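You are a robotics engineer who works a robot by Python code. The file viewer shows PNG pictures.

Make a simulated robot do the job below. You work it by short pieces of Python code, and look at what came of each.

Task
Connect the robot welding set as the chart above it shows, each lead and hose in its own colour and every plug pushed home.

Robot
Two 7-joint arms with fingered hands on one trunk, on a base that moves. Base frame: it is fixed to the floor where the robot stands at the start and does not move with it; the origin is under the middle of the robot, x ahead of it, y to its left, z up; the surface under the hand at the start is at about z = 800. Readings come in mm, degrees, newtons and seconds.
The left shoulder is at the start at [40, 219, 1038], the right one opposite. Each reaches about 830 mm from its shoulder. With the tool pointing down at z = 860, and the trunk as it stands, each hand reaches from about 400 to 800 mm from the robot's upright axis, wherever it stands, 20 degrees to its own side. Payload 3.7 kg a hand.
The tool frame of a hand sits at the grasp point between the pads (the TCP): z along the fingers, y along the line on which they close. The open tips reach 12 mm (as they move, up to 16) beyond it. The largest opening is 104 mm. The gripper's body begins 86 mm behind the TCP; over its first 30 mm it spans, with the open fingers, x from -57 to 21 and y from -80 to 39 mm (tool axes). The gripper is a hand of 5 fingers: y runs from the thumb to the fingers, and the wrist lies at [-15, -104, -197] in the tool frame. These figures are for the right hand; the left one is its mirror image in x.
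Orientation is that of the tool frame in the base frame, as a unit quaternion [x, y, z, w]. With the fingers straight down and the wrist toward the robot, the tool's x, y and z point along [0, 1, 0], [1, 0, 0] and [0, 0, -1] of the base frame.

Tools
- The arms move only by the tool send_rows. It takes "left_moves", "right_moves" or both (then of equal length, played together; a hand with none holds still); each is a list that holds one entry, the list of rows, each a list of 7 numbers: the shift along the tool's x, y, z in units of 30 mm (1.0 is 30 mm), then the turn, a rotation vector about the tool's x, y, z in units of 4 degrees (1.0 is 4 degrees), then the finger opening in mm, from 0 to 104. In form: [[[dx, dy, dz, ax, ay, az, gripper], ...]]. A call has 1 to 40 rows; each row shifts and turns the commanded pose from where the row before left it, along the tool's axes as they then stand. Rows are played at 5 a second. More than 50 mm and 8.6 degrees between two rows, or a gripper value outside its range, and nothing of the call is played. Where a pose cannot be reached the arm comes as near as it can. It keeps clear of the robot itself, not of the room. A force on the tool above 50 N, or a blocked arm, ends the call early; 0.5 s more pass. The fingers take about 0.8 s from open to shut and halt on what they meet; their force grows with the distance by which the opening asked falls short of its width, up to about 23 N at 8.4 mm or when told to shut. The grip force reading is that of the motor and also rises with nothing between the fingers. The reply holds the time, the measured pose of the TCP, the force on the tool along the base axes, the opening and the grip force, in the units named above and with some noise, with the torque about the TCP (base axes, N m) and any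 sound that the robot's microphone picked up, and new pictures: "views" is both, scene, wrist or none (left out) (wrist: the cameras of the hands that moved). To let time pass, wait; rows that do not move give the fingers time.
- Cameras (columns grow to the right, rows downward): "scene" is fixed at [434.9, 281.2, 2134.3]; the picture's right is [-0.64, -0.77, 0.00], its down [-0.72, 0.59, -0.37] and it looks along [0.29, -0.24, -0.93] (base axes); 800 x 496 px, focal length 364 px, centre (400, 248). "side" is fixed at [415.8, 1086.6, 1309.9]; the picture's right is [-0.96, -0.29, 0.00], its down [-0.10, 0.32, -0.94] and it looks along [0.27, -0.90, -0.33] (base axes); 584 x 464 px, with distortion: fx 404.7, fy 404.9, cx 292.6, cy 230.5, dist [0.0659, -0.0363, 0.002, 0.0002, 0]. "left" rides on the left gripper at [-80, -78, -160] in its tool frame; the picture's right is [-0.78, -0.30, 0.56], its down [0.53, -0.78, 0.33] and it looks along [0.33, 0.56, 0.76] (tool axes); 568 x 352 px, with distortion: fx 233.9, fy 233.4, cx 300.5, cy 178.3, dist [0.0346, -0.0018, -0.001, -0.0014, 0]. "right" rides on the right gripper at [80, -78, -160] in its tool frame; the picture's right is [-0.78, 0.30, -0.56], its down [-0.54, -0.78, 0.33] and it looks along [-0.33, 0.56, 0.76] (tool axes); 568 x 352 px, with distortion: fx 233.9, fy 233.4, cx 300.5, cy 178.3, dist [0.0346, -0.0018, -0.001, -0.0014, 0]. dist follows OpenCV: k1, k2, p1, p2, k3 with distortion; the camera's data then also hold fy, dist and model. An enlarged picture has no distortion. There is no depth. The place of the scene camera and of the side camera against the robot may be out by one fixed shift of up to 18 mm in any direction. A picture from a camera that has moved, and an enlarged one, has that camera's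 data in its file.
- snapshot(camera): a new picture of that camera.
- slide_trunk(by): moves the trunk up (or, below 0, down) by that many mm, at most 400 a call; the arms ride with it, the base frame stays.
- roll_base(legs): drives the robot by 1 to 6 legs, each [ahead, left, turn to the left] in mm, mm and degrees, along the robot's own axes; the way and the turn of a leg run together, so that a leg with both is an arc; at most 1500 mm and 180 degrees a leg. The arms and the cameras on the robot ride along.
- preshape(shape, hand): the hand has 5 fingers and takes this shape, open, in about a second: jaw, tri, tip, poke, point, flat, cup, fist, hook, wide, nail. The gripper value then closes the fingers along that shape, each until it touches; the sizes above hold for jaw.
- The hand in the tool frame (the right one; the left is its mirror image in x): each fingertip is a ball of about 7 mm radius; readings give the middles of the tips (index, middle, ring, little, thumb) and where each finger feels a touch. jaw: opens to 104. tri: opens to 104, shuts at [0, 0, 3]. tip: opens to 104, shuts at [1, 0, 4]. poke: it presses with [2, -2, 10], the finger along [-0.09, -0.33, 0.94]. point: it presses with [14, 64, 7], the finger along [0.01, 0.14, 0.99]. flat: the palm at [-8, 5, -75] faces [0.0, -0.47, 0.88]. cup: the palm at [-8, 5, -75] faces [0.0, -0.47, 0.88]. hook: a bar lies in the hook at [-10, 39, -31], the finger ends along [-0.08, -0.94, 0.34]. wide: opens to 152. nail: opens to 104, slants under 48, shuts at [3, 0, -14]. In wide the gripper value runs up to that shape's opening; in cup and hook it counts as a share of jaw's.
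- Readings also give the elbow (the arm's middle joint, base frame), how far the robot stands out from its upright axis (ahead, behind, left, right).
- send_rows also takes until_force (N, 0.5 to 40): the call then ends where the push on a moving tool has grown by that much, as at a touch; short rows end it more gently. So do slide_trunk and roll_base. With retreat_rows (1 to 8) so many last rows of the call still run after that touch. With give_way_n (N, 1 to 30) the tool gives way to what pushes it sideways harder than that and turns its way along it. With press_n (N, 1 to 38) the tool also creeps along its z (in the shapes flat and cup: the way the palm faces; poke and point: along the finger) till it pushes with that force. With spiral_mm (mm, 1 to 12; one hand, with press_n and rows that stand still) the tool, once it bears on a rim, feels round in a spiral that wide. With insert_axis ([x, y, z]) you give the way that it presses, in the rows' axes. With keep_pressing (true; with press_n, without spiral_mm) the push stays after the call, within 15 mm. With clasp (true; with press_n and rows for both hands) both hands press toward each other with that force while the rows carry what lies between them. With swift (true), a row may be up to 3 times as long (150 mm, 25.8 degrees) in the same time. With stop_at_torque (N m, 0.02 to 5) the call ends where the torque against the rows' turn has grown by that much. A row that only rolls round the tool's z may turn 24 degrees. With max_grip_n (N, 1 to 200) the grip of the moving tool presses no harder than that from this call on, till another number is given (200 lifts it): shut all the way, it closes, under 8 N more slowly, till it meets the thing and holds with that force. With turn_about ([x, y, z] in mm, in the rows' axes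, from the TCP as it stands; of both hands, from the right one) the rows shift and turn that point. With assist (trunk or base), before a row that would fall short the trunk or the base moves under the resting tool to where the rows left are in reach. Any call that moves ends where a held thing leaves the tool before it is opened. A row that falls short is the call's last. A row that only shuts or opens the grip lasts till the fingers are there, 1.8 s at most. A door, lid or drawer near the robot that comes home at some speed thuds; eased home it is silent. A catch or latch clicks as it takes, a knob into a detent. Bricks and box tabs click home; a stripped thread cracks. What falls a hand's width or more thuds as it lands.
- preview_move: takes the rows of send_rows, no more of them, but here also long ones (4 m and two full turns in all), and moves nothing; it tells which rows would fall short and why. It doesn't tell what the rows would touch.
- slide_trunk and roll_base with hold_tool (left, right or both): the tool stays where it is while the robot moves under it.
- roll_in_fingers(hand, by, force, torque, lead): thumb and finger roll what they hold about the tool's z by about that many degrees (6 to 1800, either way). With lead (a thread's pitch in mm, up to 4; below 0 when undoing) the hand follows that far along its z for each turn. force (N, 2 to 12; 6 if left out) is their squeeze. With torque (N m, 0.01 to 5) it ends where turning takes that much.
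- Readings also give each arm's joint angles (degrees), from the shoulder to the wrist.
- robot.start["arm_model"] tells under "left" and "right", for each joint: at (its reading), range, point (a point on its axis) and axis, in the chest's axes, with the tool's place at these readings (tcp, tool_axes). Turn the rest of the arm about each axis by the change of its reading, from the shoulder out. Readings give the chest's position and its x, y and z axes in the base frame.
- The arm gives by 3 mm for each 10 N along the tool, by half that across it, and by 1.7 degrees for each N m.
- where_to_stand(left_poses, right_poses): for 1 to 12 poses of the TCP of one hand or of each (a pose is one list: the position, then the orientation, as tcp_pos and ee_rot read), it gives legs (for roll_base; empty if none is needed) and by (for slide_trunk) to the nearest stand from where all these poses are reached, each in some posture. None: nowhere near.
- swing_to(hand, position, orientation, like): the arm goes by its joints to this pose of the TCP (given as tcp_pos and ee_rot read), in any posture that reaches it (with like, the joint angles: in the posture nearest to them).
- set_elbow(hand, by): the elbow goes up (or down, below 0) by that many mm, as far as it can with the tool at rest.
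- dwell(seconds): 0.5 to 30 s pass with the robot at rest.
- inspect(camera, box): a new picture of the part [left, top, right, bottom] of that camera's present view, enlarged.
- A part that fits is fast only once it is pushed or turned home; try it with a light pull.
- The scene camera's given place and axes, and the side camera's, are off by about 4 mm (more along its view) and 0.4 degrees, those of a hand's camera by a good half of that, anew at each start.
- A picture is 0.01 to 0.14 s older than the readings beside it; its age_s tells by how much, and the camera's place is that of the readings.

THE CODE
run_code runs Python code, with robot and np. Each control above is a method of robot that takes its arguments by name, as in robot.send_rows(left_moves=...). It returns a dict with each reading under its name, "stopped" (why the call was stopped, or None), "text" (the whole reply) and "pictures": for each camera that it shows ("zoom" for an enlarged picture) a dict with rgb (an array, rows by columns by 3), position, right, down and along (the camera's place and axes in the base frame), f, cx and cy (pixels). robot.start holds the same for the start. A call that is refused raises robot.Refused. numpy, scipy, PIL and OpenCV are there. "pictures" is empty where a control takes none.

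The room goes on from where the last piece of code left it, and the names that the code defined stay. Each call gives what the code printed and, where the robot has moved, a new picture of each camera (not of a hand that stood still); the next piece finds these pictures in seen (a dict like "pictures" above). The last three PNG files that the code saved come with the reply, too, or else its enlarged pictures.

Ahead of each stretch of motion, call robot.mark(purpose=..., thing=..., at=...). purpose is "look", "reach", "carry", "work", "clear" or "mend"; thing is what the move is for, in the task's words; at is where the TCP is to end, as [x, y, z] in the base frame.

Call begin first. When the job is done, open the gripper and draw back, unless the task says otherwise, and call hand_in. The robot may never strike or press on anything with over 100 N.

Request:
begin()

```text
The code runs in /workdir/runs/start0.
time: 0.0
left_tcp_pos: [456.2, 158.6, 1208.3]
left_ee_rot: [0.707, 0.707, 0.0, -0.001]
left_contact_force: [0.4, 0.3, -0.2]
left_ft_torque: [-0.04, -0.03, 0.04]
left_gripper_width: 103.8
left_grasp_force: 0.1
left_shape: jaw
left_fingertips: [[-6.0, 58.3, 3.6], [10.6, 58.9, 4.4], [28.1, 59.7, -0.4], [43.4, 57.1, -19.1], [0.4, -59.1, 2.0]]
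left_joint angles: [122.3, 30.4, -61.6, 82.9, 82.1, -115.2, 49.8]
left_elbow: [270.2, 362.3, 1197.7]
right_tcp_pos: [429.0, -238.0, 1222.9]
right_ee_rot: [0.708, 0.706, 0.0, 0.0]
right_contact_force: [0.3, 0.3, -0.2]
right_ft_torque: [0.02, -0.01, 0.0]
right_gripper_width: 103.7
right_grasp_force: 0.0
right_shape: jaw
right_fingertips: [[6.9, 57.9, 2.7], [-11.3, 58.7, 4.4], [-27.6, 58.9, -0.2], [-43.4, 57.1, -19.8], [0.2, -59.0, 1.0]]
right_joint angles: [127.8, 41.9, -65.3, 84.5, -92.0, 115.2, -137.6]
right_elbow: [231.7, -418.0, 1199.3]
trunk travel left (down, up): [-275.0, 196.0]
robot x, y, heading: [-0.8, -5.2, -0.1]
stands out: [532.0, 409.0, 442.0, 495.0]
chest position: [1.5, -0.2, 1036.8]
chest axes: [[1.0, 0.0, -0.0014], [0.0, 1.0, 0.0004], [0.0014, -0.0004, 1.0]]
at 0 s; pictures: scene, right, left, side
```

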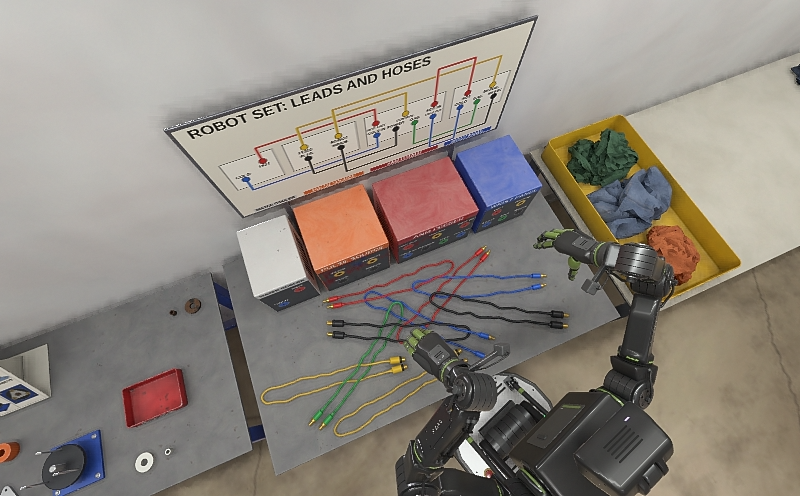

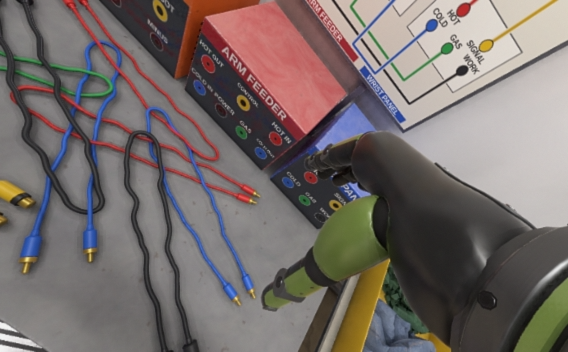

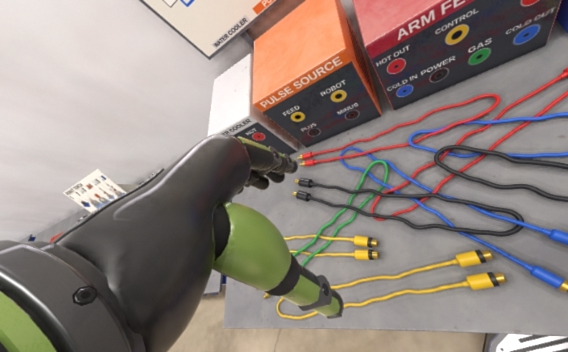

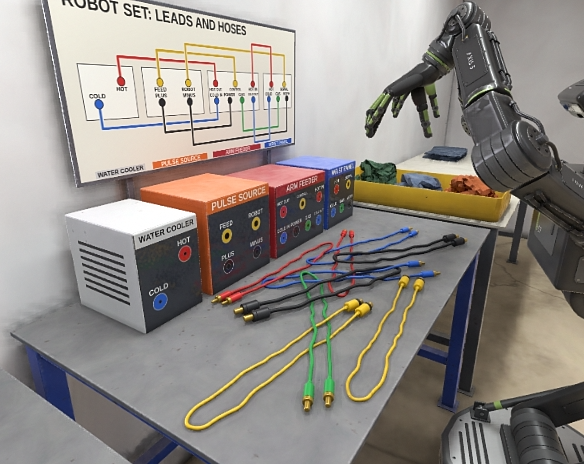

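```python
from PIL import Image
import cv2
print(robot.start.keys())
def save(im,name):
    Image.fromarray(im).save(name)
z=robot.inspect(camera='scene',box=[160,10,550,230]); print(z['text']); save(z['pictures']['zoom']['rgb'],'chart1.png')
print({k:(v if k!='rgb' else v.shape) for k,v in z['pictures']['zoom'].items()})
z=robot.inspect(camera='side',box=[60,20,310,190]); save(z['pictures']['zoom']['rgb'],'chart2.png')
z=robot.inspect(camera='scene',box=[245,230,585,450]); save(z['pictures']['zoom']['rgb'],'leads.png')
print(robot.start['arm_model'])
```

```text
dict_keys(['stopped', 'text', 'time', 'left_tcp_pos', 'left_ee_rot', 'left_contact_force', 'left_ft_torque', 'left_gripper_width', 'left_grasp_force', 'left_shape', 'left_fingertips', 'left_joint angles', 'left_elbow', 'right_tcp_pos', 'right_ee_rot', 'right_contact_force', 'right_ft_torque', 'right_gripper_width', 'right_grasp_force', 'right_shape', 'right_fingertips', 'right_joint angles', 'right_elbow', 'trunk travel left (down, up)', 'robot x, y, heading', 'stands out', 'chest position', 'chest axes', 'pictures', 'arm_model'])
2.05 times; it has an f, cx and cy of its own
{'position': array([ 434.9,  281.2, 2134.3]), 'right': array([-0.6366, -0.7712,  0.    ]), 'down': array([-0.7162,  0.5913, -0.3707]), 'along': array([ 0.2859, -0.236 , -0.9288]), 'f': 746.6, 'cx': 492.3, 'cy': 508.7, 'age_s': 0.055, 'rgb': (496, 800, 3)}
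{'left': {'at': [122.31, 30.39, -61.56, 82.91, 82.15, -115.21, 49.77], 'range': [[-66.0, 170.0], [-23.0, 147.0], [-147.0, 147.0], [2.0, 144.0], [-164.0, 164.0], [-115.0, 115.0], [-172.0, 172.0]], 'point': [[38.6, 151.0, 0.6], [38.6, 219.5, 0.6], [107.9, 267.7, 44.5], [272.0, 364.9, 159.9], [305.8, 312.1, 232.4], [347.5, 174.8, 370.3], [380.7, 174.7, 326.4]], 'axis': [[0.0, -1.0, 0.0004], [-0.5356, 0.0003, 0.8445], [-0.7285, -0.506, -0.4618], [0.6744, -0.4111, -0.6133], [-0.2095, 0.69, -0.6929], [-0.6093, -0.6463, -0.4594], [-0.6027, 0.001, 0.7979]], 'slides': [False, False, False, False, False, False, False], 'tcp': [452.2, 159.5, 173.2], 'tool_axes': [[0.0001, 1.0, -0.0012], [1.0, -0.0001, 0.0012], [0.0012, -0.0012, -1.0]]}, 'right': {'at': [127.82, 41.9, -65.28, 84.54, -91.99, 115.2, -137.65], 'range': [[-66.0, 170.0], [-23.0, 147.0], [-147.0, 147.0], [2.0, 144.0], [-164.0, 164.0], [-115.0, 115.0], [-172.0, 172.0]], 'point': [[38.6, -150.2, 0.7], [38.6, -218.7, 0.7], [94.5, -282.3, 44.3], [229.3, -417.0, 159.9], [266.5, -374.4, 237.2], [321.6, -253.0, 385.1], [354.8, -253.1, 341.2]], 'axis': [[0.0, -1.0, 0.0004], [0.6142, -0.0003, -0.7891], [0.5874, -0.6676, 0.4574], [-0.7783, -0.3111, 0.5454], [0.2767, 0.6098, 0.7427], [-0.5363, 0.7393, -0.4072], [0.6037, -0.0012, -0.7972]], 'slides': [False, False, False, False, False, False, False], 'tcp': [426.5, -238.3, 188.1], 'tool_axes': [[0.0011, 1.0, -0.0007], [1.0, -0.0011, 0.0024], [0.0024, -0.0007, -1.0]]}}
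at 0 s; pictures: chart1.png, chart2.png, leads.png
```

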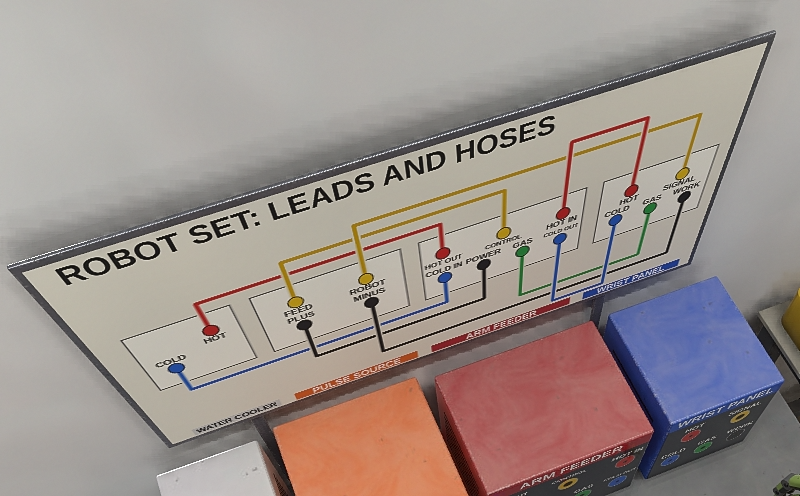

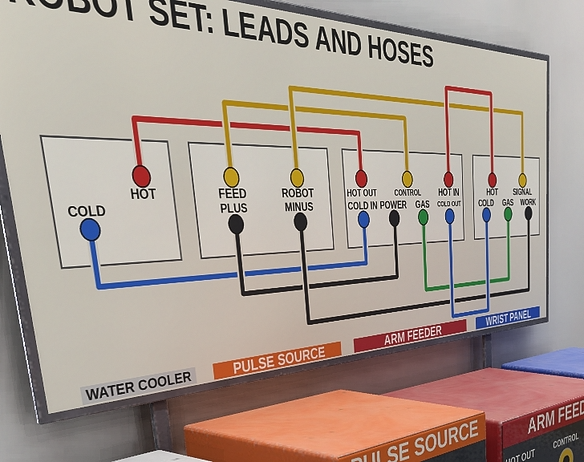

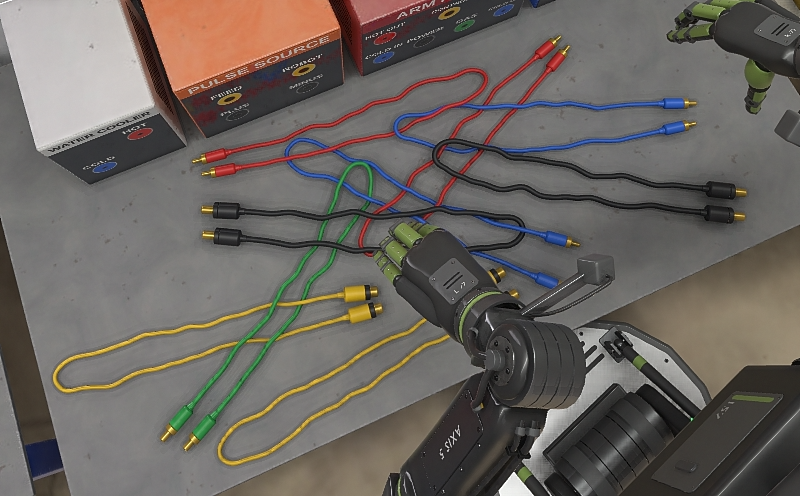

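```python
Z={}
def zoom(cam,box,name=None):
    z=robot.inspect(camera=cam,box=box)['pictures']['zoom']
    if name:
        save(z['rgb'],name+'.png'); Z[name]=z
    return z
zoom('side',[130,185,280,305],'s1');zoom('side',[255,155,375,255],'s2');zoom('side',[200,260,440,430],'s3')
for k,p in robot.start['pictures'].items(): print(k,{a:(v if a!='rgb' else v.shape) for a,v in p.items()})
```

```text
scene {'position': array([ 434.9,  281.2, 2134.3]), 'right': array([-0.6366, -0.7712,  0.    ]), 'down': array([-0.7162,  0.5913, -0.3707]), 'along': array([ 0.2859, -0.236 , -0.9288]), 'f': 364.0, 'cx': 400.0, 'cy': 248.0, 'age_s': 0.055, 'rgb': (496, 800, 3)}
right {'position': array([ 351.8, -158.1, 1383.3]), 'right': array([ 0.2955, -0.7772,  0.5555]), 'down': array([-0.7771, -0.5338, -0.3334]), 'along': array([ 0.5557, -0.3332, -0.7617]), 'f': 233.9, 'cx': 300.5, 'cy': 178.3, 'fy': 233.4, 'dist': array([ 0.0346, -0.0018, -0.001 , -0.0014,  0.    ]), 'model': 'radial', 'age_s': 0.049, 'rgb': (352, 568, 3)}
left {'position': array([ 377.8,   78.4, 1368.9]), 'right': array([-0.2959, -0.7773, -0.5551]), 'down': array([-0.7777,  0.5335, -0.3325]), 'along': array([ 0.5547,  0.3333, -0.7624]), 'f': 233.9, 'cx': 300.5, 'cy': 178.3, 'fy': 233.4, 'dist': array([ 0.0346, -0.0018, -0.001 , -0.0014,  0.    ]), 'model': 'radial', 'age_s': 0.03, 'rgb': (352, 568, 3)}
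side {'position': array([ 415.8, 1086.6, 1309.9]), 'right': array([-0.9573, -0.289 ,  0.    ]), 'down': array([-0.0953,  0.3157, -0.9441]), 'along': array([ 0.2729, -0.9038, -0.3297]), 'f': 404.7, 'cx': 292.6, 'cy': 230.5, 'fy': 404.9, 'dist': array([ 0.0659, -0.0363,  0.002 ,  0.0002,  0.    ]), 'model': 'radial', 'age_s': 0.068, 'rgb': (464, 584, 3)}
at 0 s; pictures: s1.png, s2.png, s3.png
```

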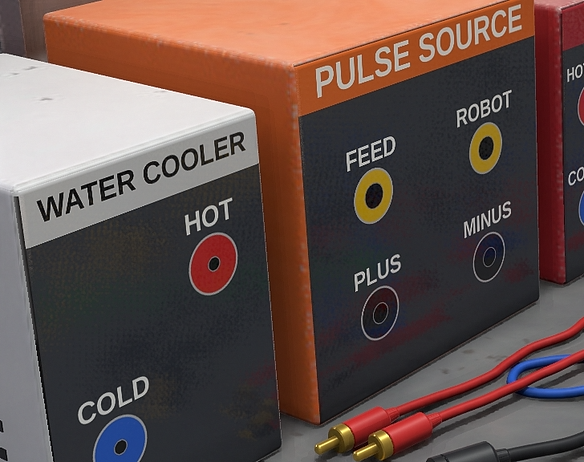

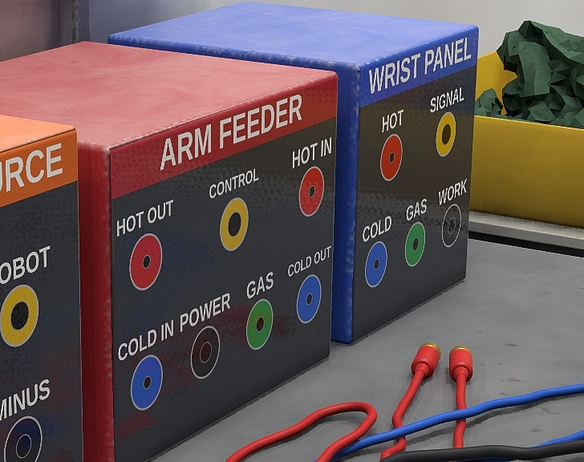

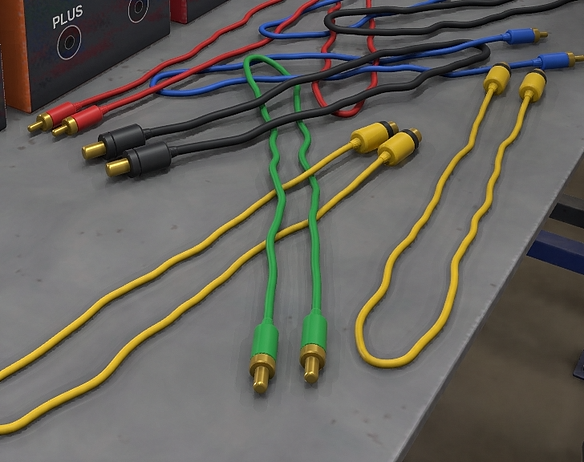

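```python
zoom('left',[230,60,390,160],'l1');zoom('left',[360,0,568,120],'l2');zoom('left',[340,210,568,330],'l3')
```

```text
at 0 s; pictures: l1.png, l2.png, l3.png
```

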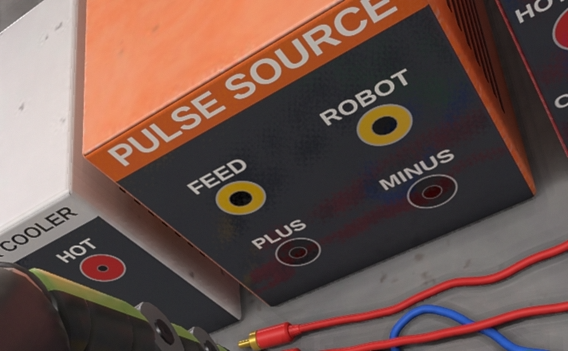

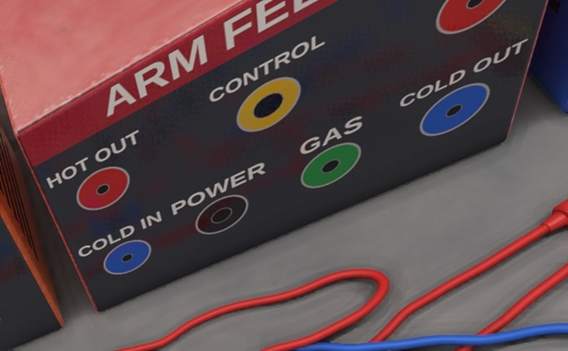

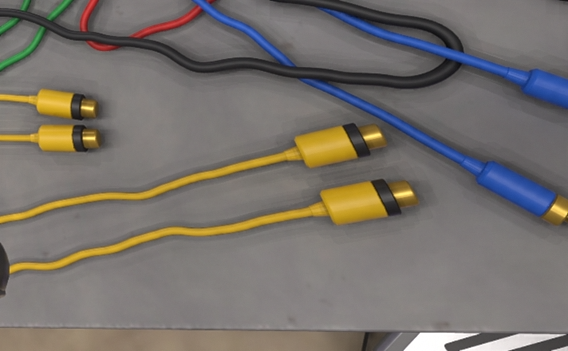

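```python
from scipy.spatial.transform import Rotation as Rot
np.set_printoptions(precision=1,suppress=True,linewidth=160)
def Kd(p):
    K=np.array([[p['f'],0,p['cx']],[0,p.get('fy',p['f']),p['cy']],[0,0,1.]])
    return K,np.array(p.get('dist',np.zeros(5)),float)
def RC(p):
    M=np.array([p['right'],p['down'],p['along']],float); U,_,V=np.linalg.svd(M); return U@V
def ray(p,uv):
    K,d=Kd(p); x=cv2.undistortPoints(np.array([[uv]],float),K,d)[0,0]
    v=RC(p).T@np.array([x[0],x[1],1.]); return np.array(p['position'],float),v/np.linalg.norm(v)
def proj(p,X):
    X=np.atleast_2d(np.array(X,float)); K,d=Kd(p)
    Y=(X-p['position'])@RC(p).T
    return cv2.projectPoints(Y,np.zeros(3),np.zeros(3),K,d)[0][:,0]
def onz(p,uv,z):
    o,v=ray(p,uv); return o+v*(z-o[2])/v[2]
def onx(p,uv,x):
    o,v=ray(p,uv); return o+v*(x-o[0])/v[0]
def tri(*obs):
    A=np.zeros((3,3));b=np.zeros(3);rs=[]
    for p,uv in obs:
        o,v=ray(p,uv);M=np.eye(3)-np.outer(v,v);A+=M;b+=M@o;rs.append((o,M))
    X=np.linalg.solve(A,b); return X,np.array([np.linalg.norm(M@(X-o)) for o,M in rs])
zoom('right',[180,40,300,170],'r1');zoom('right',[260,130,360,235],'r2');zoom('scene',[245,225,400,320],'c1');
for n,a,b in [('HOT',(Z['s1'],(213.5,264)),(Z['l1'],(102.5,268))),('FEED',(Z['s1'],(373.5,196)),(Z['l1'],(240.5,198))),('ROBOT',(Z['s1'],(485.5,147.5)),(Z['l1'],(384.5,124.5))),('PLUS',(Z['s1'],(380,312.5)),(Z['l1'],(298,252))),('MINUS',(Z['s1'],(488.5,256.5)),(Z['l1'],(432.5,191))),
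 ('HOTOUT',(Z['s2'],(146.5,262)),(Z['l2'],(103,188))),('CONTROL',(Z['s2'],(234.5,224)),(Z['l2'],(268.5,104.5))),('COLDIN',(Z['s2'],(146.5,382)),(Z['l2'],(127,257))),('POWER',(Z['s2'],(205.5,352)),(Z['l2'],(222,214.5))),('GAS',(Z['s2'],(259.5,324)),(Z['l2'],(331,165.5))),('COLDOUT',(Z['s2'],(308.5,298.5)),(Z['l2'],(454,110)))]:
    print(n,*tri(a,b))
```

```text
HOT [895.  339.  953.7] [2.9 2.9]
FEED [855.4 204.8 954. ] [2.9 2.9]
ROBOT [821.4  89.7 954.7] [3. 3.]
PLUS [855.4 204.5 869.7] [3. 3.]
MINUS [821.7  89.6 869.9] [3. 3.]
HOTOUT [782.8 -39.  954.9] [2.6 2.6]
CONTROL [ 751.2 -143.3  955.6] [2.9 2.9]
COLDIN [783.  -38.6 870.7] [2.8 2.8]
POWER [ 762.  -108.3  870.9] [2.8 2.8]
GAS [ 741.  -178.3  871.3] [2.9 2.9]
COLDOUT [ 720.3 -246.8  872. ] [2.9 2.9]
at 0 s; pictures: r1.png, r2.png, c1.png
```

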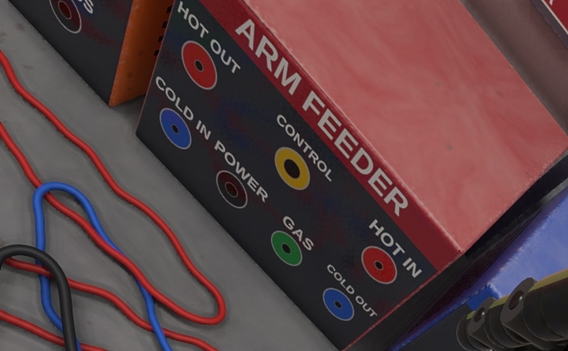

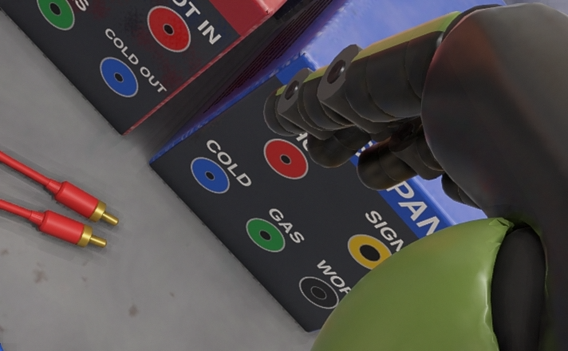

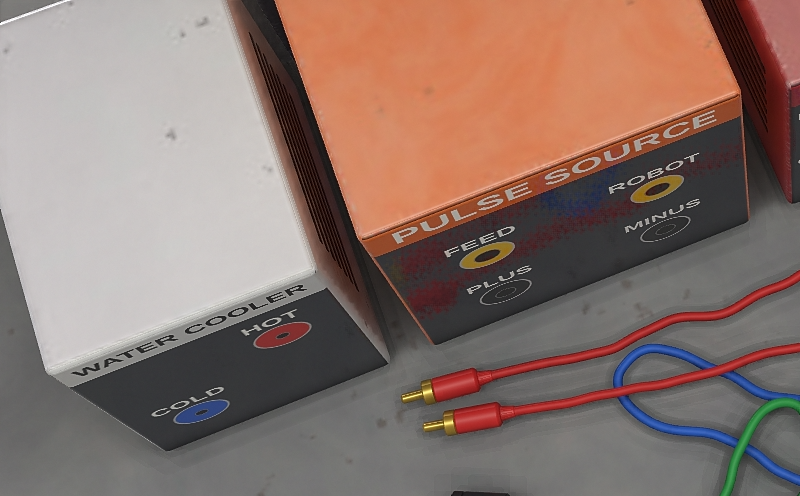

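```python
def tiles(cam,x0,y0,x1,y1,w,h):
    T=[]
    for y in np.arange(y0,y1,h-6):
        for x in np.arange(x0,x1,w-6):
            T.append(zoom(cam,[int(x),int(y),int(x+w),int(y+h)]))
    return T
yaw=np.radians(-16.6)
nB=np.array([np.cos(yaw),np.sin(yaw),0]); lB=np.array([-np.sin(yaw),np.cos(yaw),0]); zB=np.array([0,0,1.])
def toB(X): X=np.array(X,float); return np.stack([X@nB,X@lB,X[...,2]],-1)
def frB(U): U=np.array(U,float); return U[...,0:1]*nB+U[...,1:2]*lB+U[...,2:3]*zB
def ortho(T,z,u0=200,u1=820,v0=-480,v1=920,s=1.0,grid=True):
    us=np.arange(u1,u0,-1/s); vs=np.arange(v1,v0,-1/s)
    U,V=np.meshgrid(us,vs,indexing='ij'); X=frB(np.stack([U,V,np.full_like(U,z)],-1)).reshape(-1,3)
    out=np.zeros(U.shape+(3,),np.uint8)
    for p in T:
        Y=(X-p['position'])@RC(p).T
        K,d=Kd(p); x=Y[:,0]/Y[:,2]; y=Y[:,1]/Y[:,2]; r2=x*x+y*y
        k=1+d[0]*r2+d[1]*r2*r2
        xd=x*k+2*d[2]*x*y+d[3]*(r2+2*x*x); yd=y*k+d[2]*(r2+2*y*y)+2*d[3]*x*y
        mx=(K[0,0]*xd+K[0,2]).reshape(U.shape).astype(np.float32); my=(K[1,1]*yd+K[1,2]).reshape(U.shape).astype(np.float32)
        H,W=p['rgb'].shape[:2]; m=(mx>1)&(mx<W-2)&(my>1)&(my<H-2)&(Y[:,2].reshape(U.shape)>0)
        im=cv2.remap(p['rgb'],mx,my,cv2.INTER_LINEAR); out[m]=im[m]
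    if grid:
        for u in range(int(np.ceil(u0/100))*100,u1,100):
            r=int((u1-u)*s); out[r,::4]=255; cv2.putText(out,str(u),(2,r-2),0,0.4,(255,255,255),1)
        for v in range(int(np.ceil(v0/100))*100,v1,100):
            c=int((v1-v)*s); out[::4,c]=255; cv2.putText(out,str(v),(c+2,12),0,0.4,(255,255,255),1)
    return out
T0=tiles('scene',215,170,625,480,136,84)
print(len(T0))
save(ortho(T0,805),'ortho.png')
save(ortho(T0,805,v0=200,v1=900,s=2),'orthoL.png')
save(ortho(T0,805,v0=-350,v1=350,s=2),'orthoR.png')
```

```text
16
Traceback (most recent call last):
  File "code5", line 32, in <module>
    save(ortho(T0,805),'ortho.png')
         ~~~~~^^^^^^^^
  File "code5", line 26, in ortho
    r=int((u1-u)*s); out[r,::4]=255; cv2.putText(out,str(u),(2,r-2),0,0.4,(255,255,255),1)
                     ~~~^^^^^^^
IndexError: index 620 is out of bounds for axis 0 with size 620
at 0 s; pictures: 027_zoom.png, 028_zoom.png, 029_zoom.png
```

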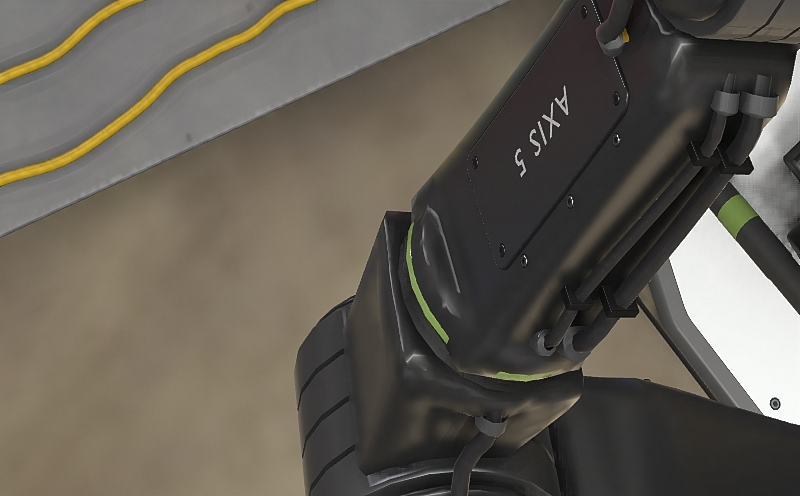

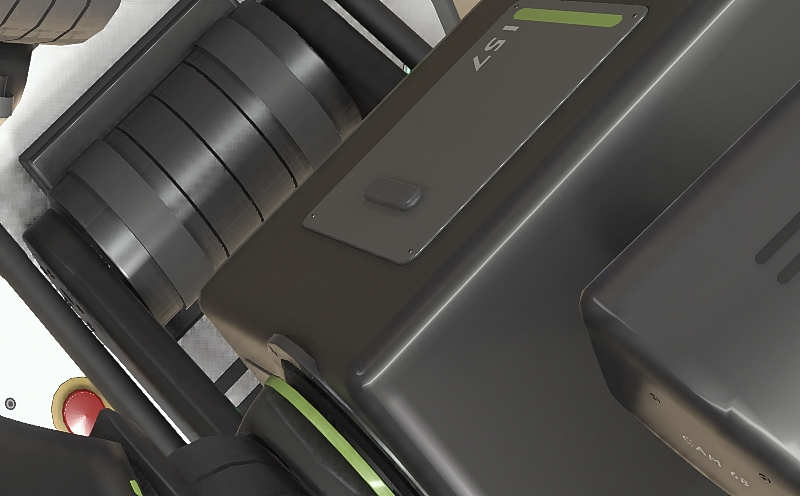

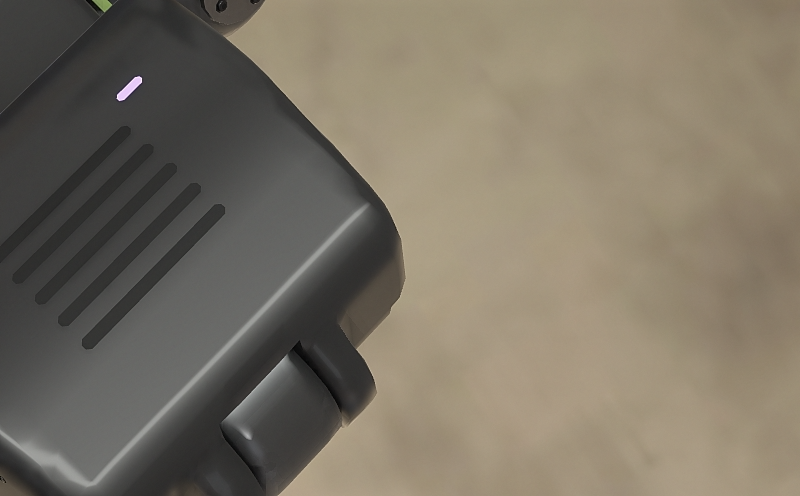

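```python
save(ortho(T0,805,u0=205,v0=-410,v1=1010),'ortho.png')
save(ortho(T0,805,u0=205,v0=305,v1=1005,s=2),'orthoL.png')
save(ortho(T0,805,u0=205,v0=-255,v1=445,s=2),'orthoR.png')
```

```text
at 0 s; pictures: ortho.png, orthoL.png, orthoR.png
```

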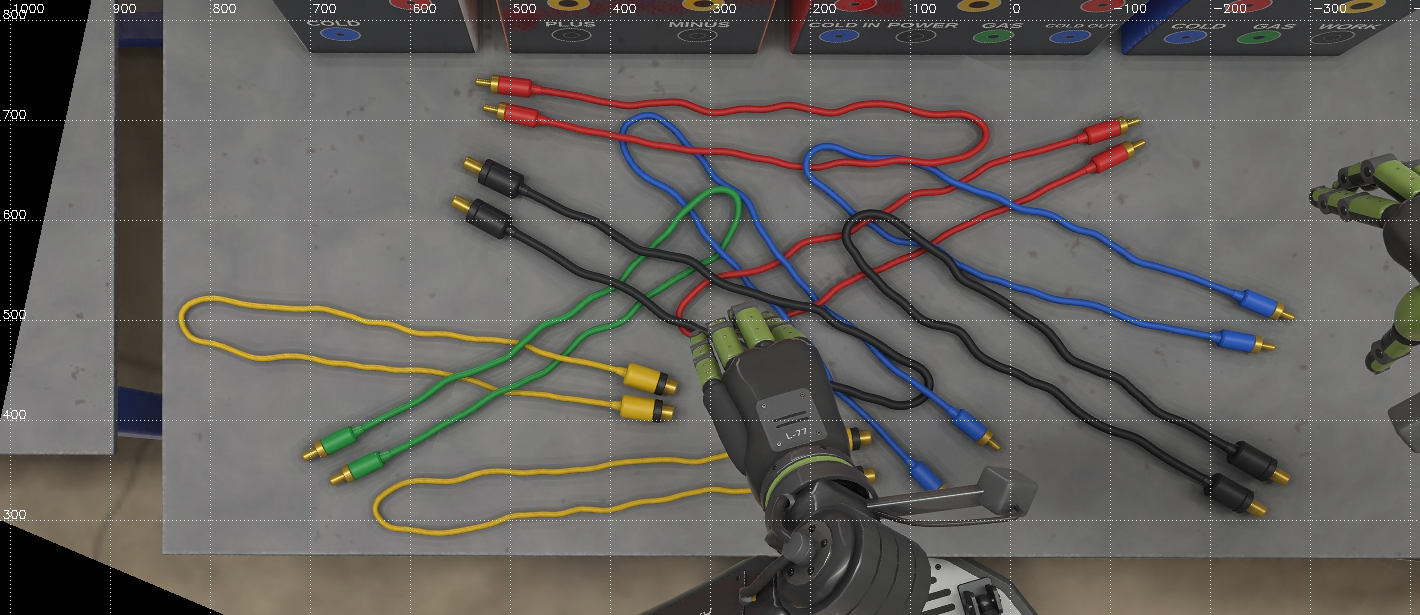

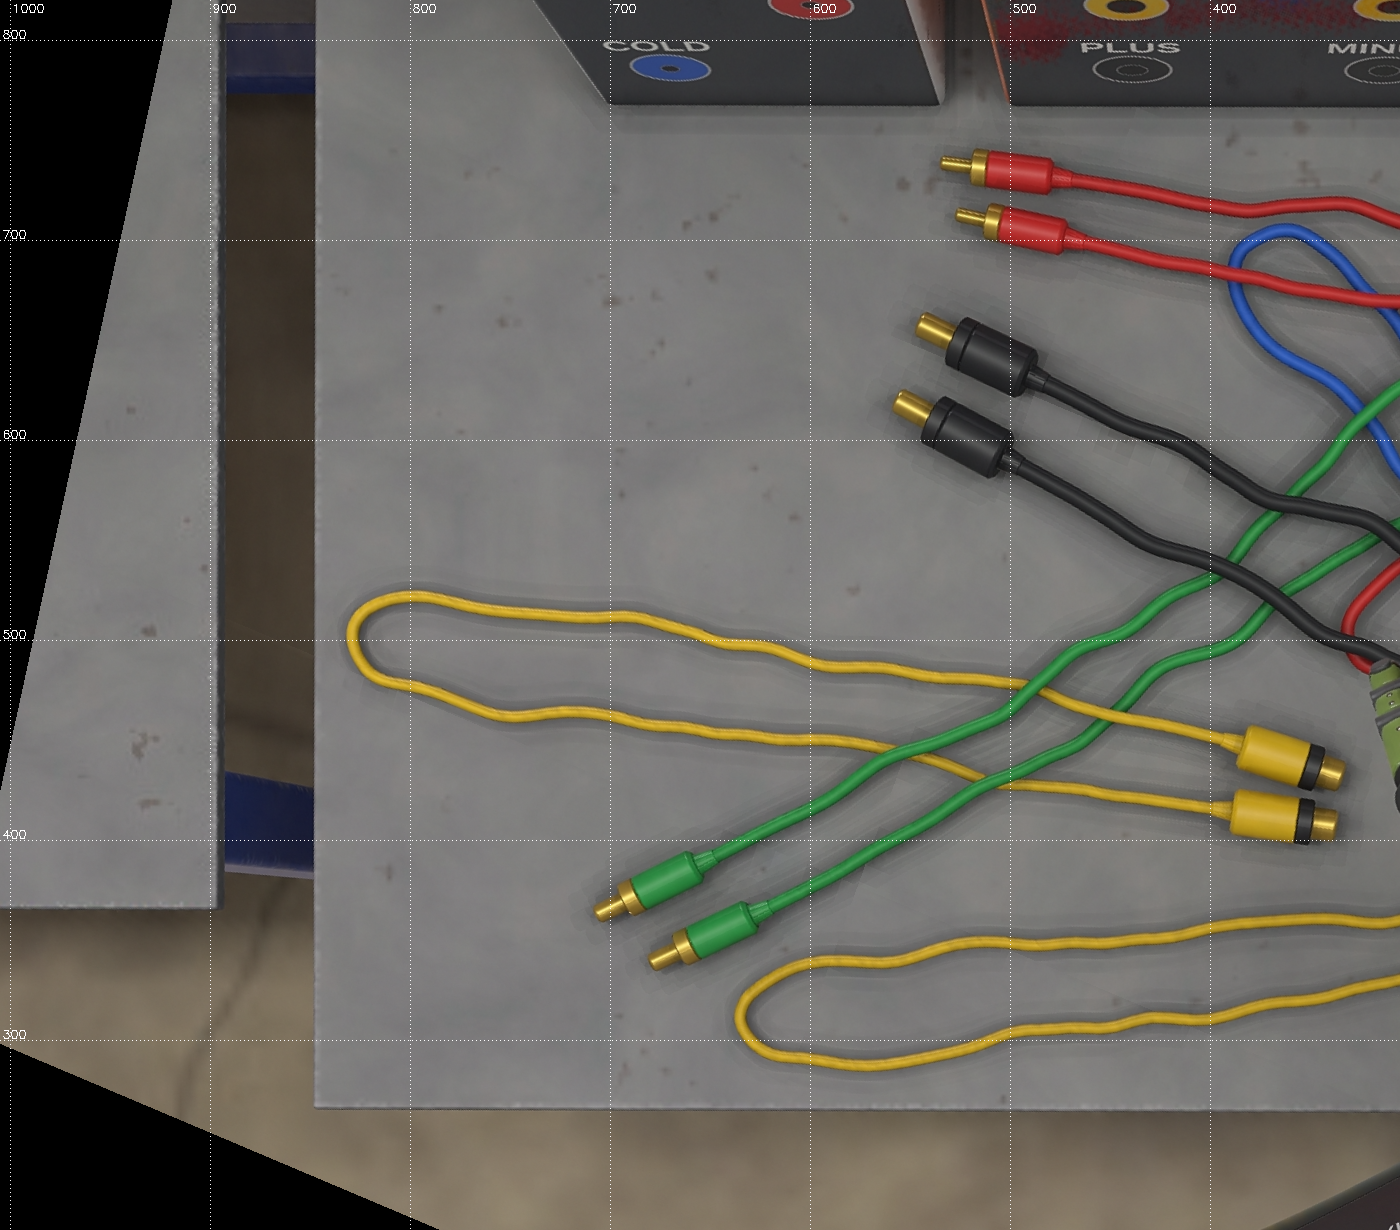

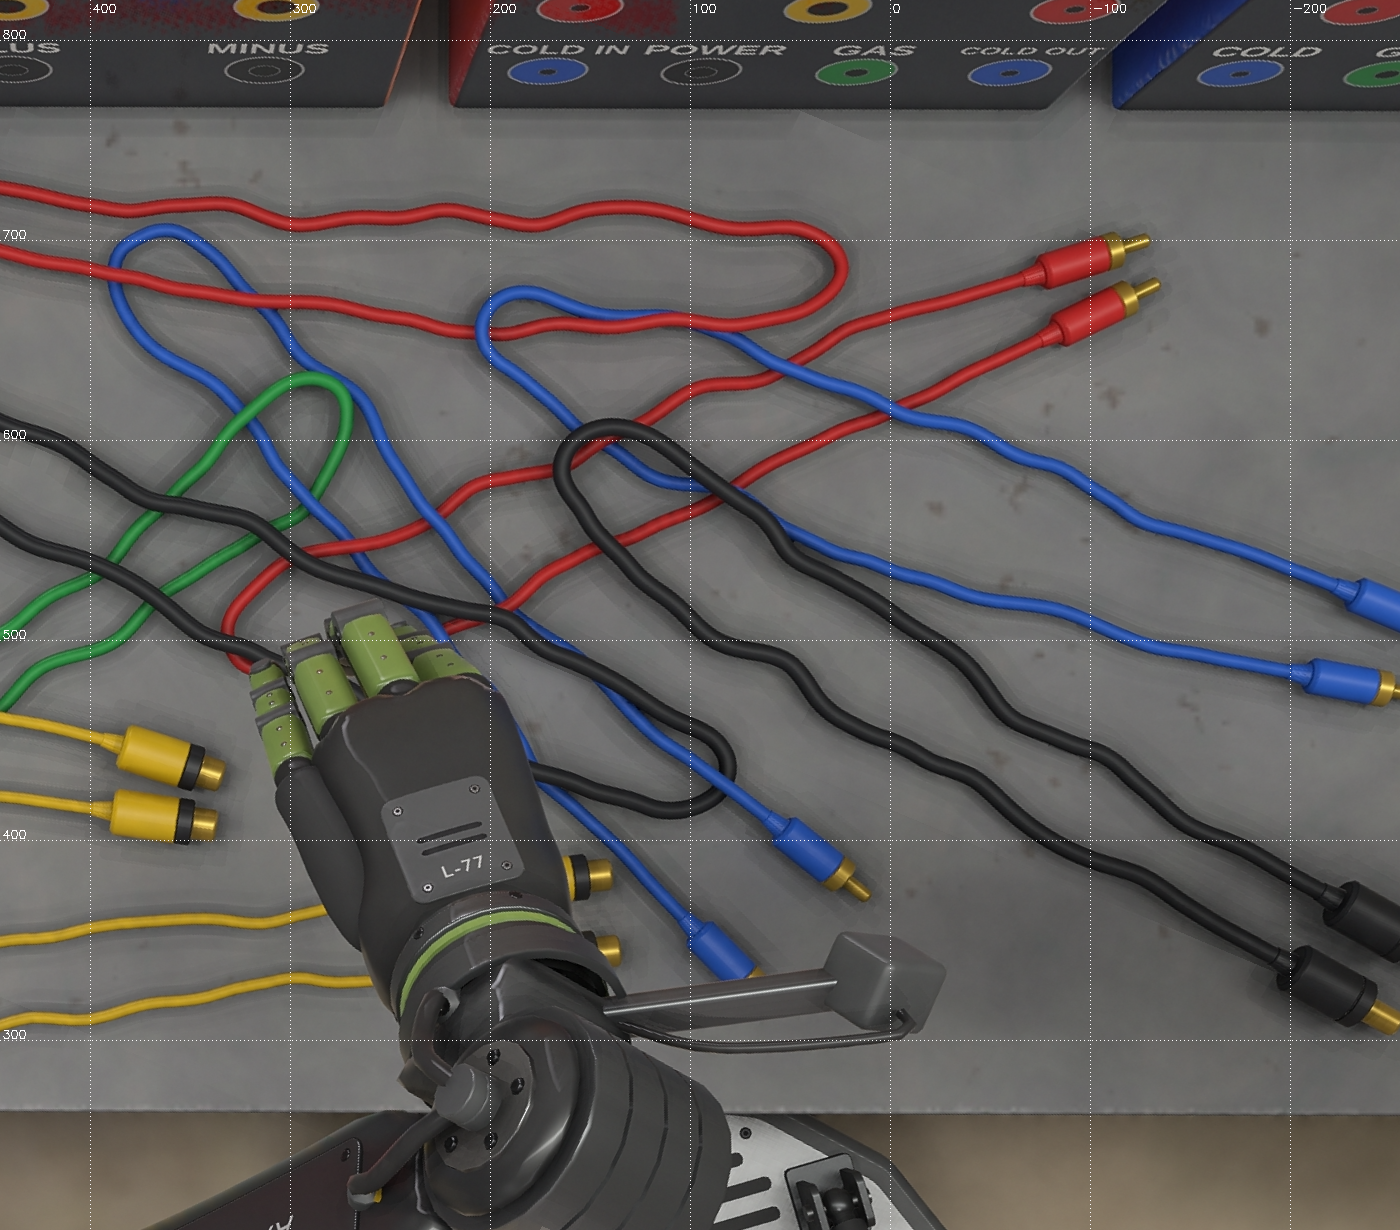

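```python
S={'C_COLD':(760,655,870),'C_HOT':(760,580,955),'FEED':(760,440,955),'ROBOT':(760,320,955),'PLUS':(760,440,870),'MINUS':(760,320,870),
'HOTOUT':(760,186,955),'CONTROL':(760,77,955),'HOTIN':(760,-31,955),'COLDIN':(760,186,870),'POWER':(760,114,870),'GAS':(760,41,870),'COLDOUT':(760,-31,870)}
for n,uv in [('W_HOT',(391.5,157.5)),('SIGNAL',(445.5,134)),('W_COLD',(376,264)),('W_GAS',(415,244)),('WORK',(451.5,225.5))]:
    o,v=ray(Z['s2'],uv); X=o+v*(761-o@nB)/(v@nB); S[n]=tuple(toB(X)); print(n,toB(X))
o,v=ray(Z['s1'],(120,447)); X=o+v*(761-o@nB)/(v@nB); S['C_COLD']=tuple(toB(X)); print(toB(X))
S={k:np.array(v,float) for k,v in S.items()}
SZ={'scene':(800,496),'side':(584,464),'left':(568,352),'right':(568,352)}
def zoomat(cam,p,X,half=35):
    # enlarged picture round world point X; p = present full picture data of that camera
    c=proj(p,X)[0]; W,H=SZ[cam]; d=np.linalg.norm(np.array(X)-p['position'])
    h=max(H/6/2, half*p['f']/d*1.3); w=h*W/H
    if not(0<c[0]<W and 0<c[1]<H): return None
    x0=int(np.clip(c[0]-w,0,W-2*w)); y0=int(np.clip(c[1]-h,0,H-2*h))
    return robot.inspect(camera=cam,box=[x0,y0,int(x0+2*w),int(y0+2*h)])['pictures']['zoom']
def sample(p,X):
    sh=X.shape[:-1]; Y=(X.reshape(-1,3)-p['position'])@RC(p).T
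    K,d=Kd(p); x=Y[:,0]/Y[:,2]; y=Y[:,1]/Y[:,2]; r2=x*x+y*y; k=1+d[0]*r2+d[1]*r2*r2
    xd=x*k+2*d[2]*x*y+d[3]*(r2+2*x*x); yd=y*k+d[2]*(r2+2*y*y)+2*d[3]*x*y
    return cv2.remap(p['rgb'],(K[0,0]*xd+K[0,2]).reshape(sh).astype(np.float32),(K[1,1]*yd+K[1,2]).reshape(sh).astype(np.float32),cv2.INTER_LINEAR)
def rect(p,B,half=40,s=3):
    a=np.arange(half*s,-half*s-1,-1)/s
    Zz,V=np.meshgrid(B[2]+a,B[1]+a,indexing='ij')
    return sample(p,frB(np.stack([np.full_like(V,B[0]),V,Zz],-1)))
P0=robot.start['pictures']
ZS={}
for cam in SZ:
    for n,B in S.items():
        z=zoomat(cam,P0[cam],frB(B))
        if z is not None: ZS[cam,n]=z
rows=[]
for cam in SZ:
    r=[cv2.resize(rect(ZS[cam,n],S[n]),(160,160),interpolation=cv2.INTER_AREA) if (cam,n) in ZS else np.zeros((160,160,3),np.uint8) for n in S]
    rows+= [np.hstack(r[:9]),np.hstack(r[9:])]
save(np.vstack(rows),'rects.png')
```

```text
W_HOT [ 761.  -156.   959.1]
SIGNAL [ 761.  -253.8  959.8]
W_COLD [ 761.  -135.5  875.1]
W_GAS [ 761.  -204.7  875.2]
WORK [ 761.  -274.2  875.2]
[761.  662.2 872.1]
at 0 s; pictures: rects.png
```

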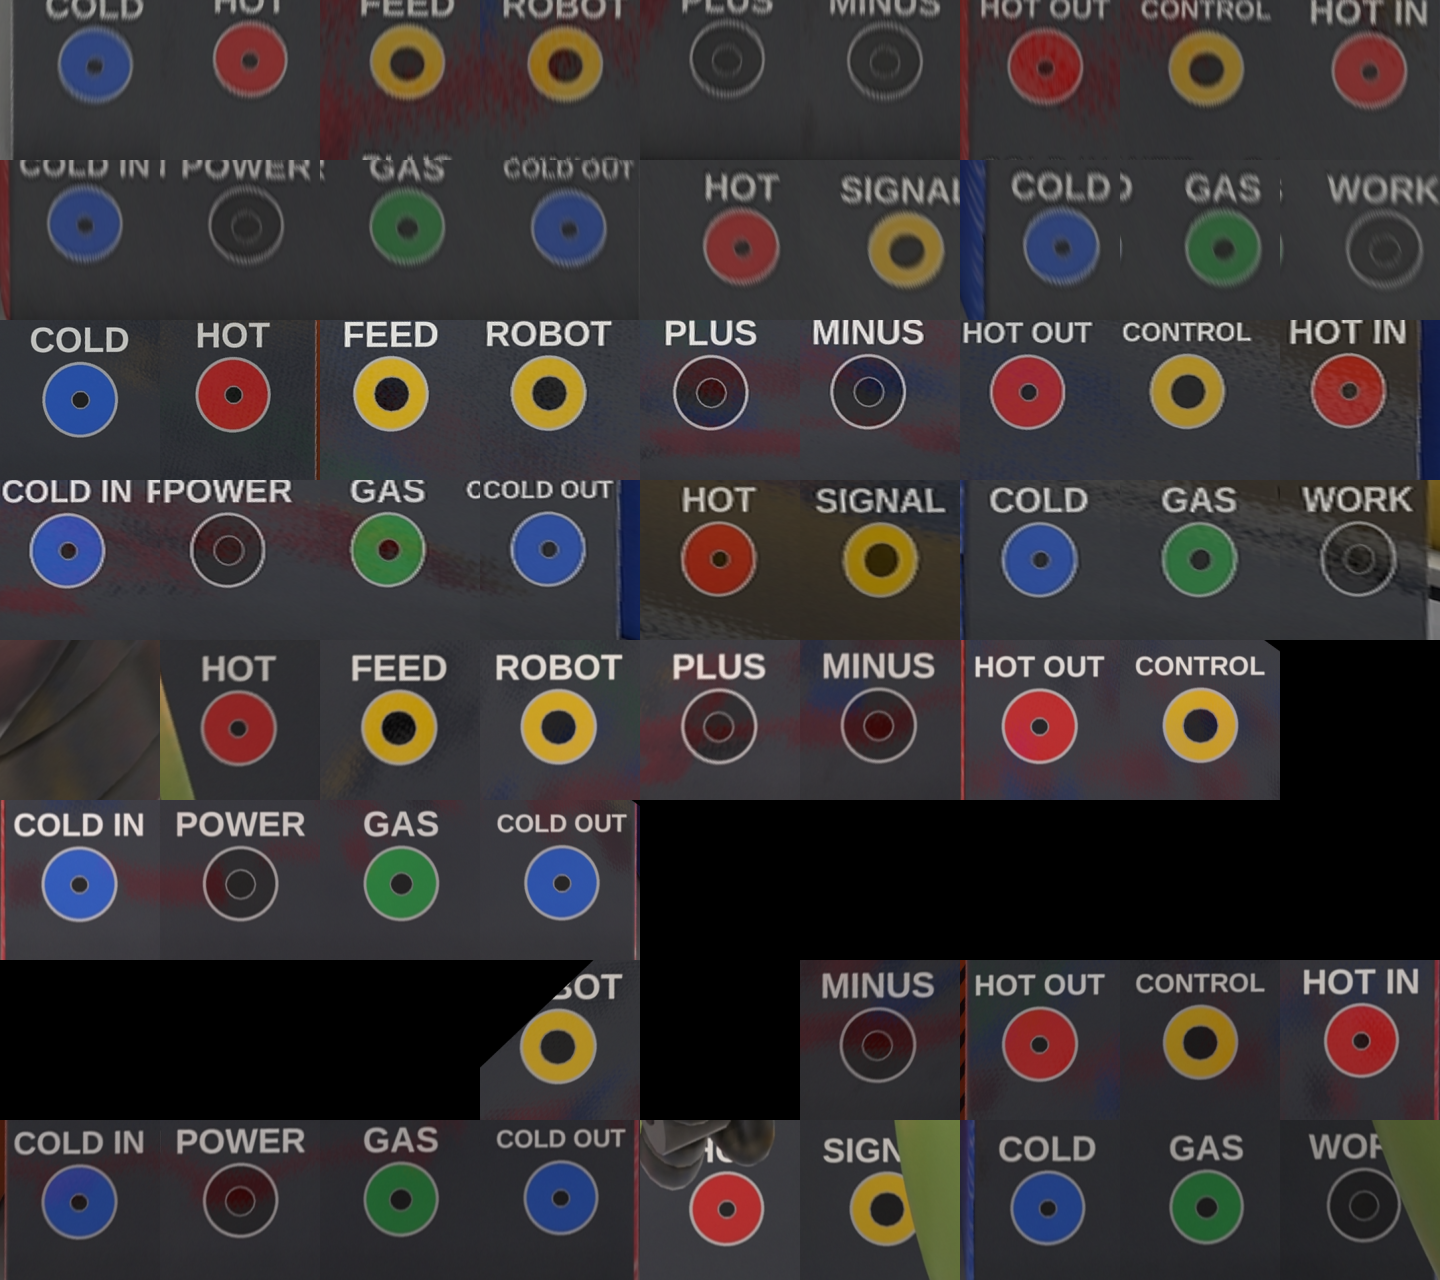

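```python
from scipy.optimize import least_squares
from scipy import ndimage as ndi
def findring(p,B,half=45,s=4,R=18.3):
    im=rect(p,B,half,s).astype(np.float32); g=im.min(2)
    k=int(22*s); yy,xx=np.mgrid[-k:k+1,-k:k+1]; r=np.hypot(xx,yy)/s
    t=np.exp(-((r-R)/0.7)**2); t2=np.exp(-((r-R)/2.0)**2); t=t/t.sum()-t2/t2.sum()
    c=cv2.filter2D(g,-1,t.astype(np.float32)); c[:k]=c[-k:]=0; c[:,:k]=c[:,-k:]=0
    i,j=np.unravel_index(np.argmax(c),c.shape)
    di=0.5*(c[i-1,j]-c[i+1,j])/(c[i-1,j]-2*c[i,j]+c[i+1,j]); dj=0.5*(c[i,j-1]-c[i,j+1])/(c[i,j-1]-2*c[i,j]+c[i,j+1])
    Bn=np.array([B[0],B[1]+half-(j+dj)/s,B[2]+half-(i+di)/s])
    return Bn,c[i,j]
OBS=[] # (cam, picture, name, unit ray in base as given)
for (cam,n),z in ZS.items():
    if (cam,n) in [('left','C_COLD')]: continue
    Bn,sc=findring(z,S[n])
    d=frB(Bn)-z['position']; OBS.append((cam,z,n,d/np.linalg.norm(d),sc))
    print(cam,n,Bn,round(float(sc),1))
# plug tips for depth
zs=[zoom('right',[200,255,290,311],'r3'),zoom('right',[0,215,130,295],'r4'),zoom('left',[280,140,380,202],'l4')]
```

```text
scene C_COLD [761.  654.5 879.8] 14.3
scene C_HOT [760.  574.8 965.5] 17.5
scene FEED [760.  436.2 964.1] 14.4
scene ROBOT [760.  317.4 963. ] 14.4
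scene PLUS [760.  436.3 880.7] 17.1
scene MINUS [760.  317.5 879.5] 16.5
scene HOTOUT [760.  183.3 961.8] 17.5
scene CONTROL [760.   73.8 960.8] 12.4
scene HOTIN [760.  -35.7 959.7] 16.0
scene COLDIN [760.  183.5 878.2] 14.1
scene POWER [760.  110.9 877.5] 15.7
scene GAS [760.   37.3 876.7] 12.7
scene COLDOUT [760.  -35.4 876. ] 13.4
scene W_HOT [ 761.  -166.7  955.8] 15.8
scene SIGNAL [ 761.  -266.9  955. ] 11.8
scene W_COLD [ 761.  -146.3  872. ] 14.1
scene W_GAS [ 761.  -216.4  871.3] 11.6
scene WORK [ 761.  -286.5  870.6] 12.8
side C_COLD [761.  662.1 872.3] 46.4
side C_HOT [760.  583.5 957.7] 45.6
side FEED [760.  444.5 958.1] 47.9
side ROBOT [760.  325.7 958.5] 43.9
side PLUS [760.  444.6 873.7] 55.8
side MINUS [760.  325.9 874.1] 54.3
side HOTOUT [760.  192.2 958.9] 42.6
side CONTROL [760.   83.4 959.3] 31.4
side HOTIN [760.  -25.2 959.6] 35.7
side COLDIN [760.  192.4 874.6] 44.8
side POWER [760.  120.2 875. ] 46.6
side GAS [760.   47.1 875.2] 37.0
side COLDOUT [760.  -25.  875.4] 36.2
side W_HOT [ 761.  -155.4  959.6] 33.0
side SIGNAL [ 761.  -254.1  959.9] 22.3
side W_COLD [ 761.  -135.3  875.2] 31.3
side W_GAS [ 761.  -204.5  875.5] 27.1
side WORK [ 761.  -273.5  875.7] 32.9
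left C_HOT [760.  580.6 950.9] 30.8
left FEED [760.  440.3 951.3] 38.9
left ROBOT [760.  320.6 951.6] 41.7
left PLUS [760.  440.4 866.8] 46.1
left MINUS [760.  320.5 867.3] 41.5
left HOTOUT [760.  186.1 951.9] 46.1
left CONTROL [760.   76.7 952.4] 43.4
left COLDIN [760.  186.2 867.9] 45.0
left POWER [760.  113.7 868.2] 42.3
left GAS [760.   40.3 868.3] 39.1
left COLDOUT [760.  -32.  868.6] 41.2
right ROBOT [760.  320.8 951.8] 37.6
right MINUS [760.  321.  867.5] 34.7
right HOTOUT [760.  186.  952.9] 37.3
right CONTROL [760.   76.7 953.9] 30.9
right HOTIN [760.  -31.8 954.8] 35.3
right COLDIN [760.  186.2 869. ] 31.2
right POWER [760.  113.6 869.8] 34.4
right GAS [760.   40.4 870.4] 28.9
right COLDOUT [760.  -31.5 871.2] 28.9
right W_HOT [ 761.  -159.4  954.6] 38.4
right SIGNAL [ 761.  -257.6  955.4] 20.7
right W_COLD [ 761.  -139.5  871.1] 29.5
right W_GAS [ 761.  -208.1  871.8] 25.1
right WORK [ 761.  -276.2  872.7] 22.1
at 0 s; pictures: r3.png, r4.png, l4.png
```

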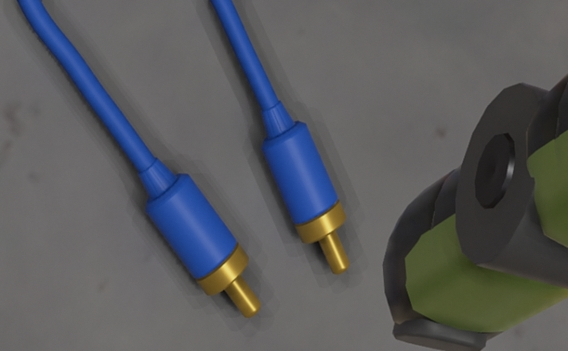

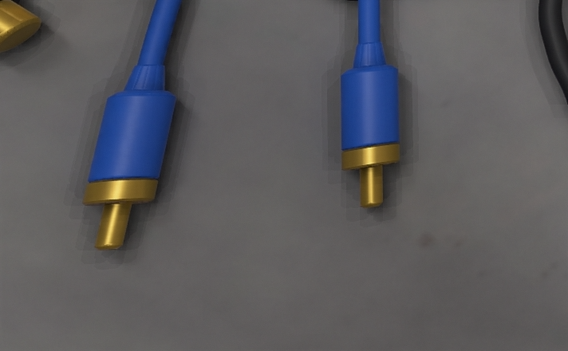

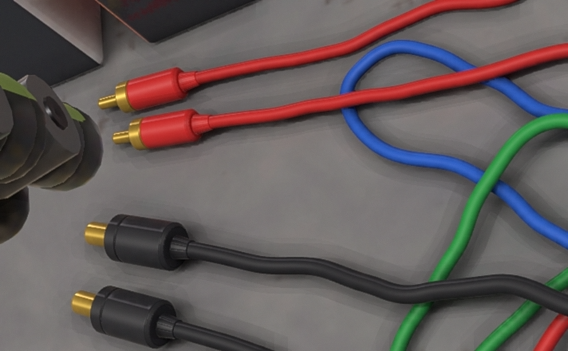

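```python
TL=tiles('left',270,100,568,330,114,70); TR=tiles('right',0,0,330,345,114,70); TS=tiles('side',10,215,490,440,110,87)
print(len(TL),len(TR),len(TS))
def enh(o):
    g=o.astype(np.float32); return np.clip((g-ndi.gaussian_filter(g,(25,25,0)))*3+128,0,255).astype(np.uint8)
kw=dict(u0=255,u1=790,v0=-400,v1=850,s=1.0,grid=False)
OO={c:ortho(T,800,**kw) for c,T in [('scene',T0),('left',TL),('right',TR),('side',TS)]}
save(np.vstack([enh(OO['scene']),enh(OO['side'])]),'o1.png');save(np.vstack([enh(OO['left']),enh(OO['right'])]),'o2.png')
```

```text
Traceback (most recent call last):
  File "code9", line 2, in <module>
    TL=tiles('left',270,100,568,330,114,70); TR=tiles('right',0,0,330,345,114,70); TS=tiles('side',10,215,490,440,110,87)
  File "code5", line 6, in tiles
    T.append(zoom(cam,[int(x),int(y),int(x+w),int(y+h)]))
             ~~~~^^^^^^^^^^^^^^^^^^^^^^^^^^^^^^^^^^^^^^^
  File "code2", line 4, in zoom
    z=robot.inspect(camera=cam,box=box)['pictures']['zoom']
      ~~~~~~~~~~~~~^^^^^^^^^^^^^^^^^^^^
Refused: 600 is not a number from 0 to 568
at 0 s; pictures: 095_zoom.png, 096_zoom.png
```

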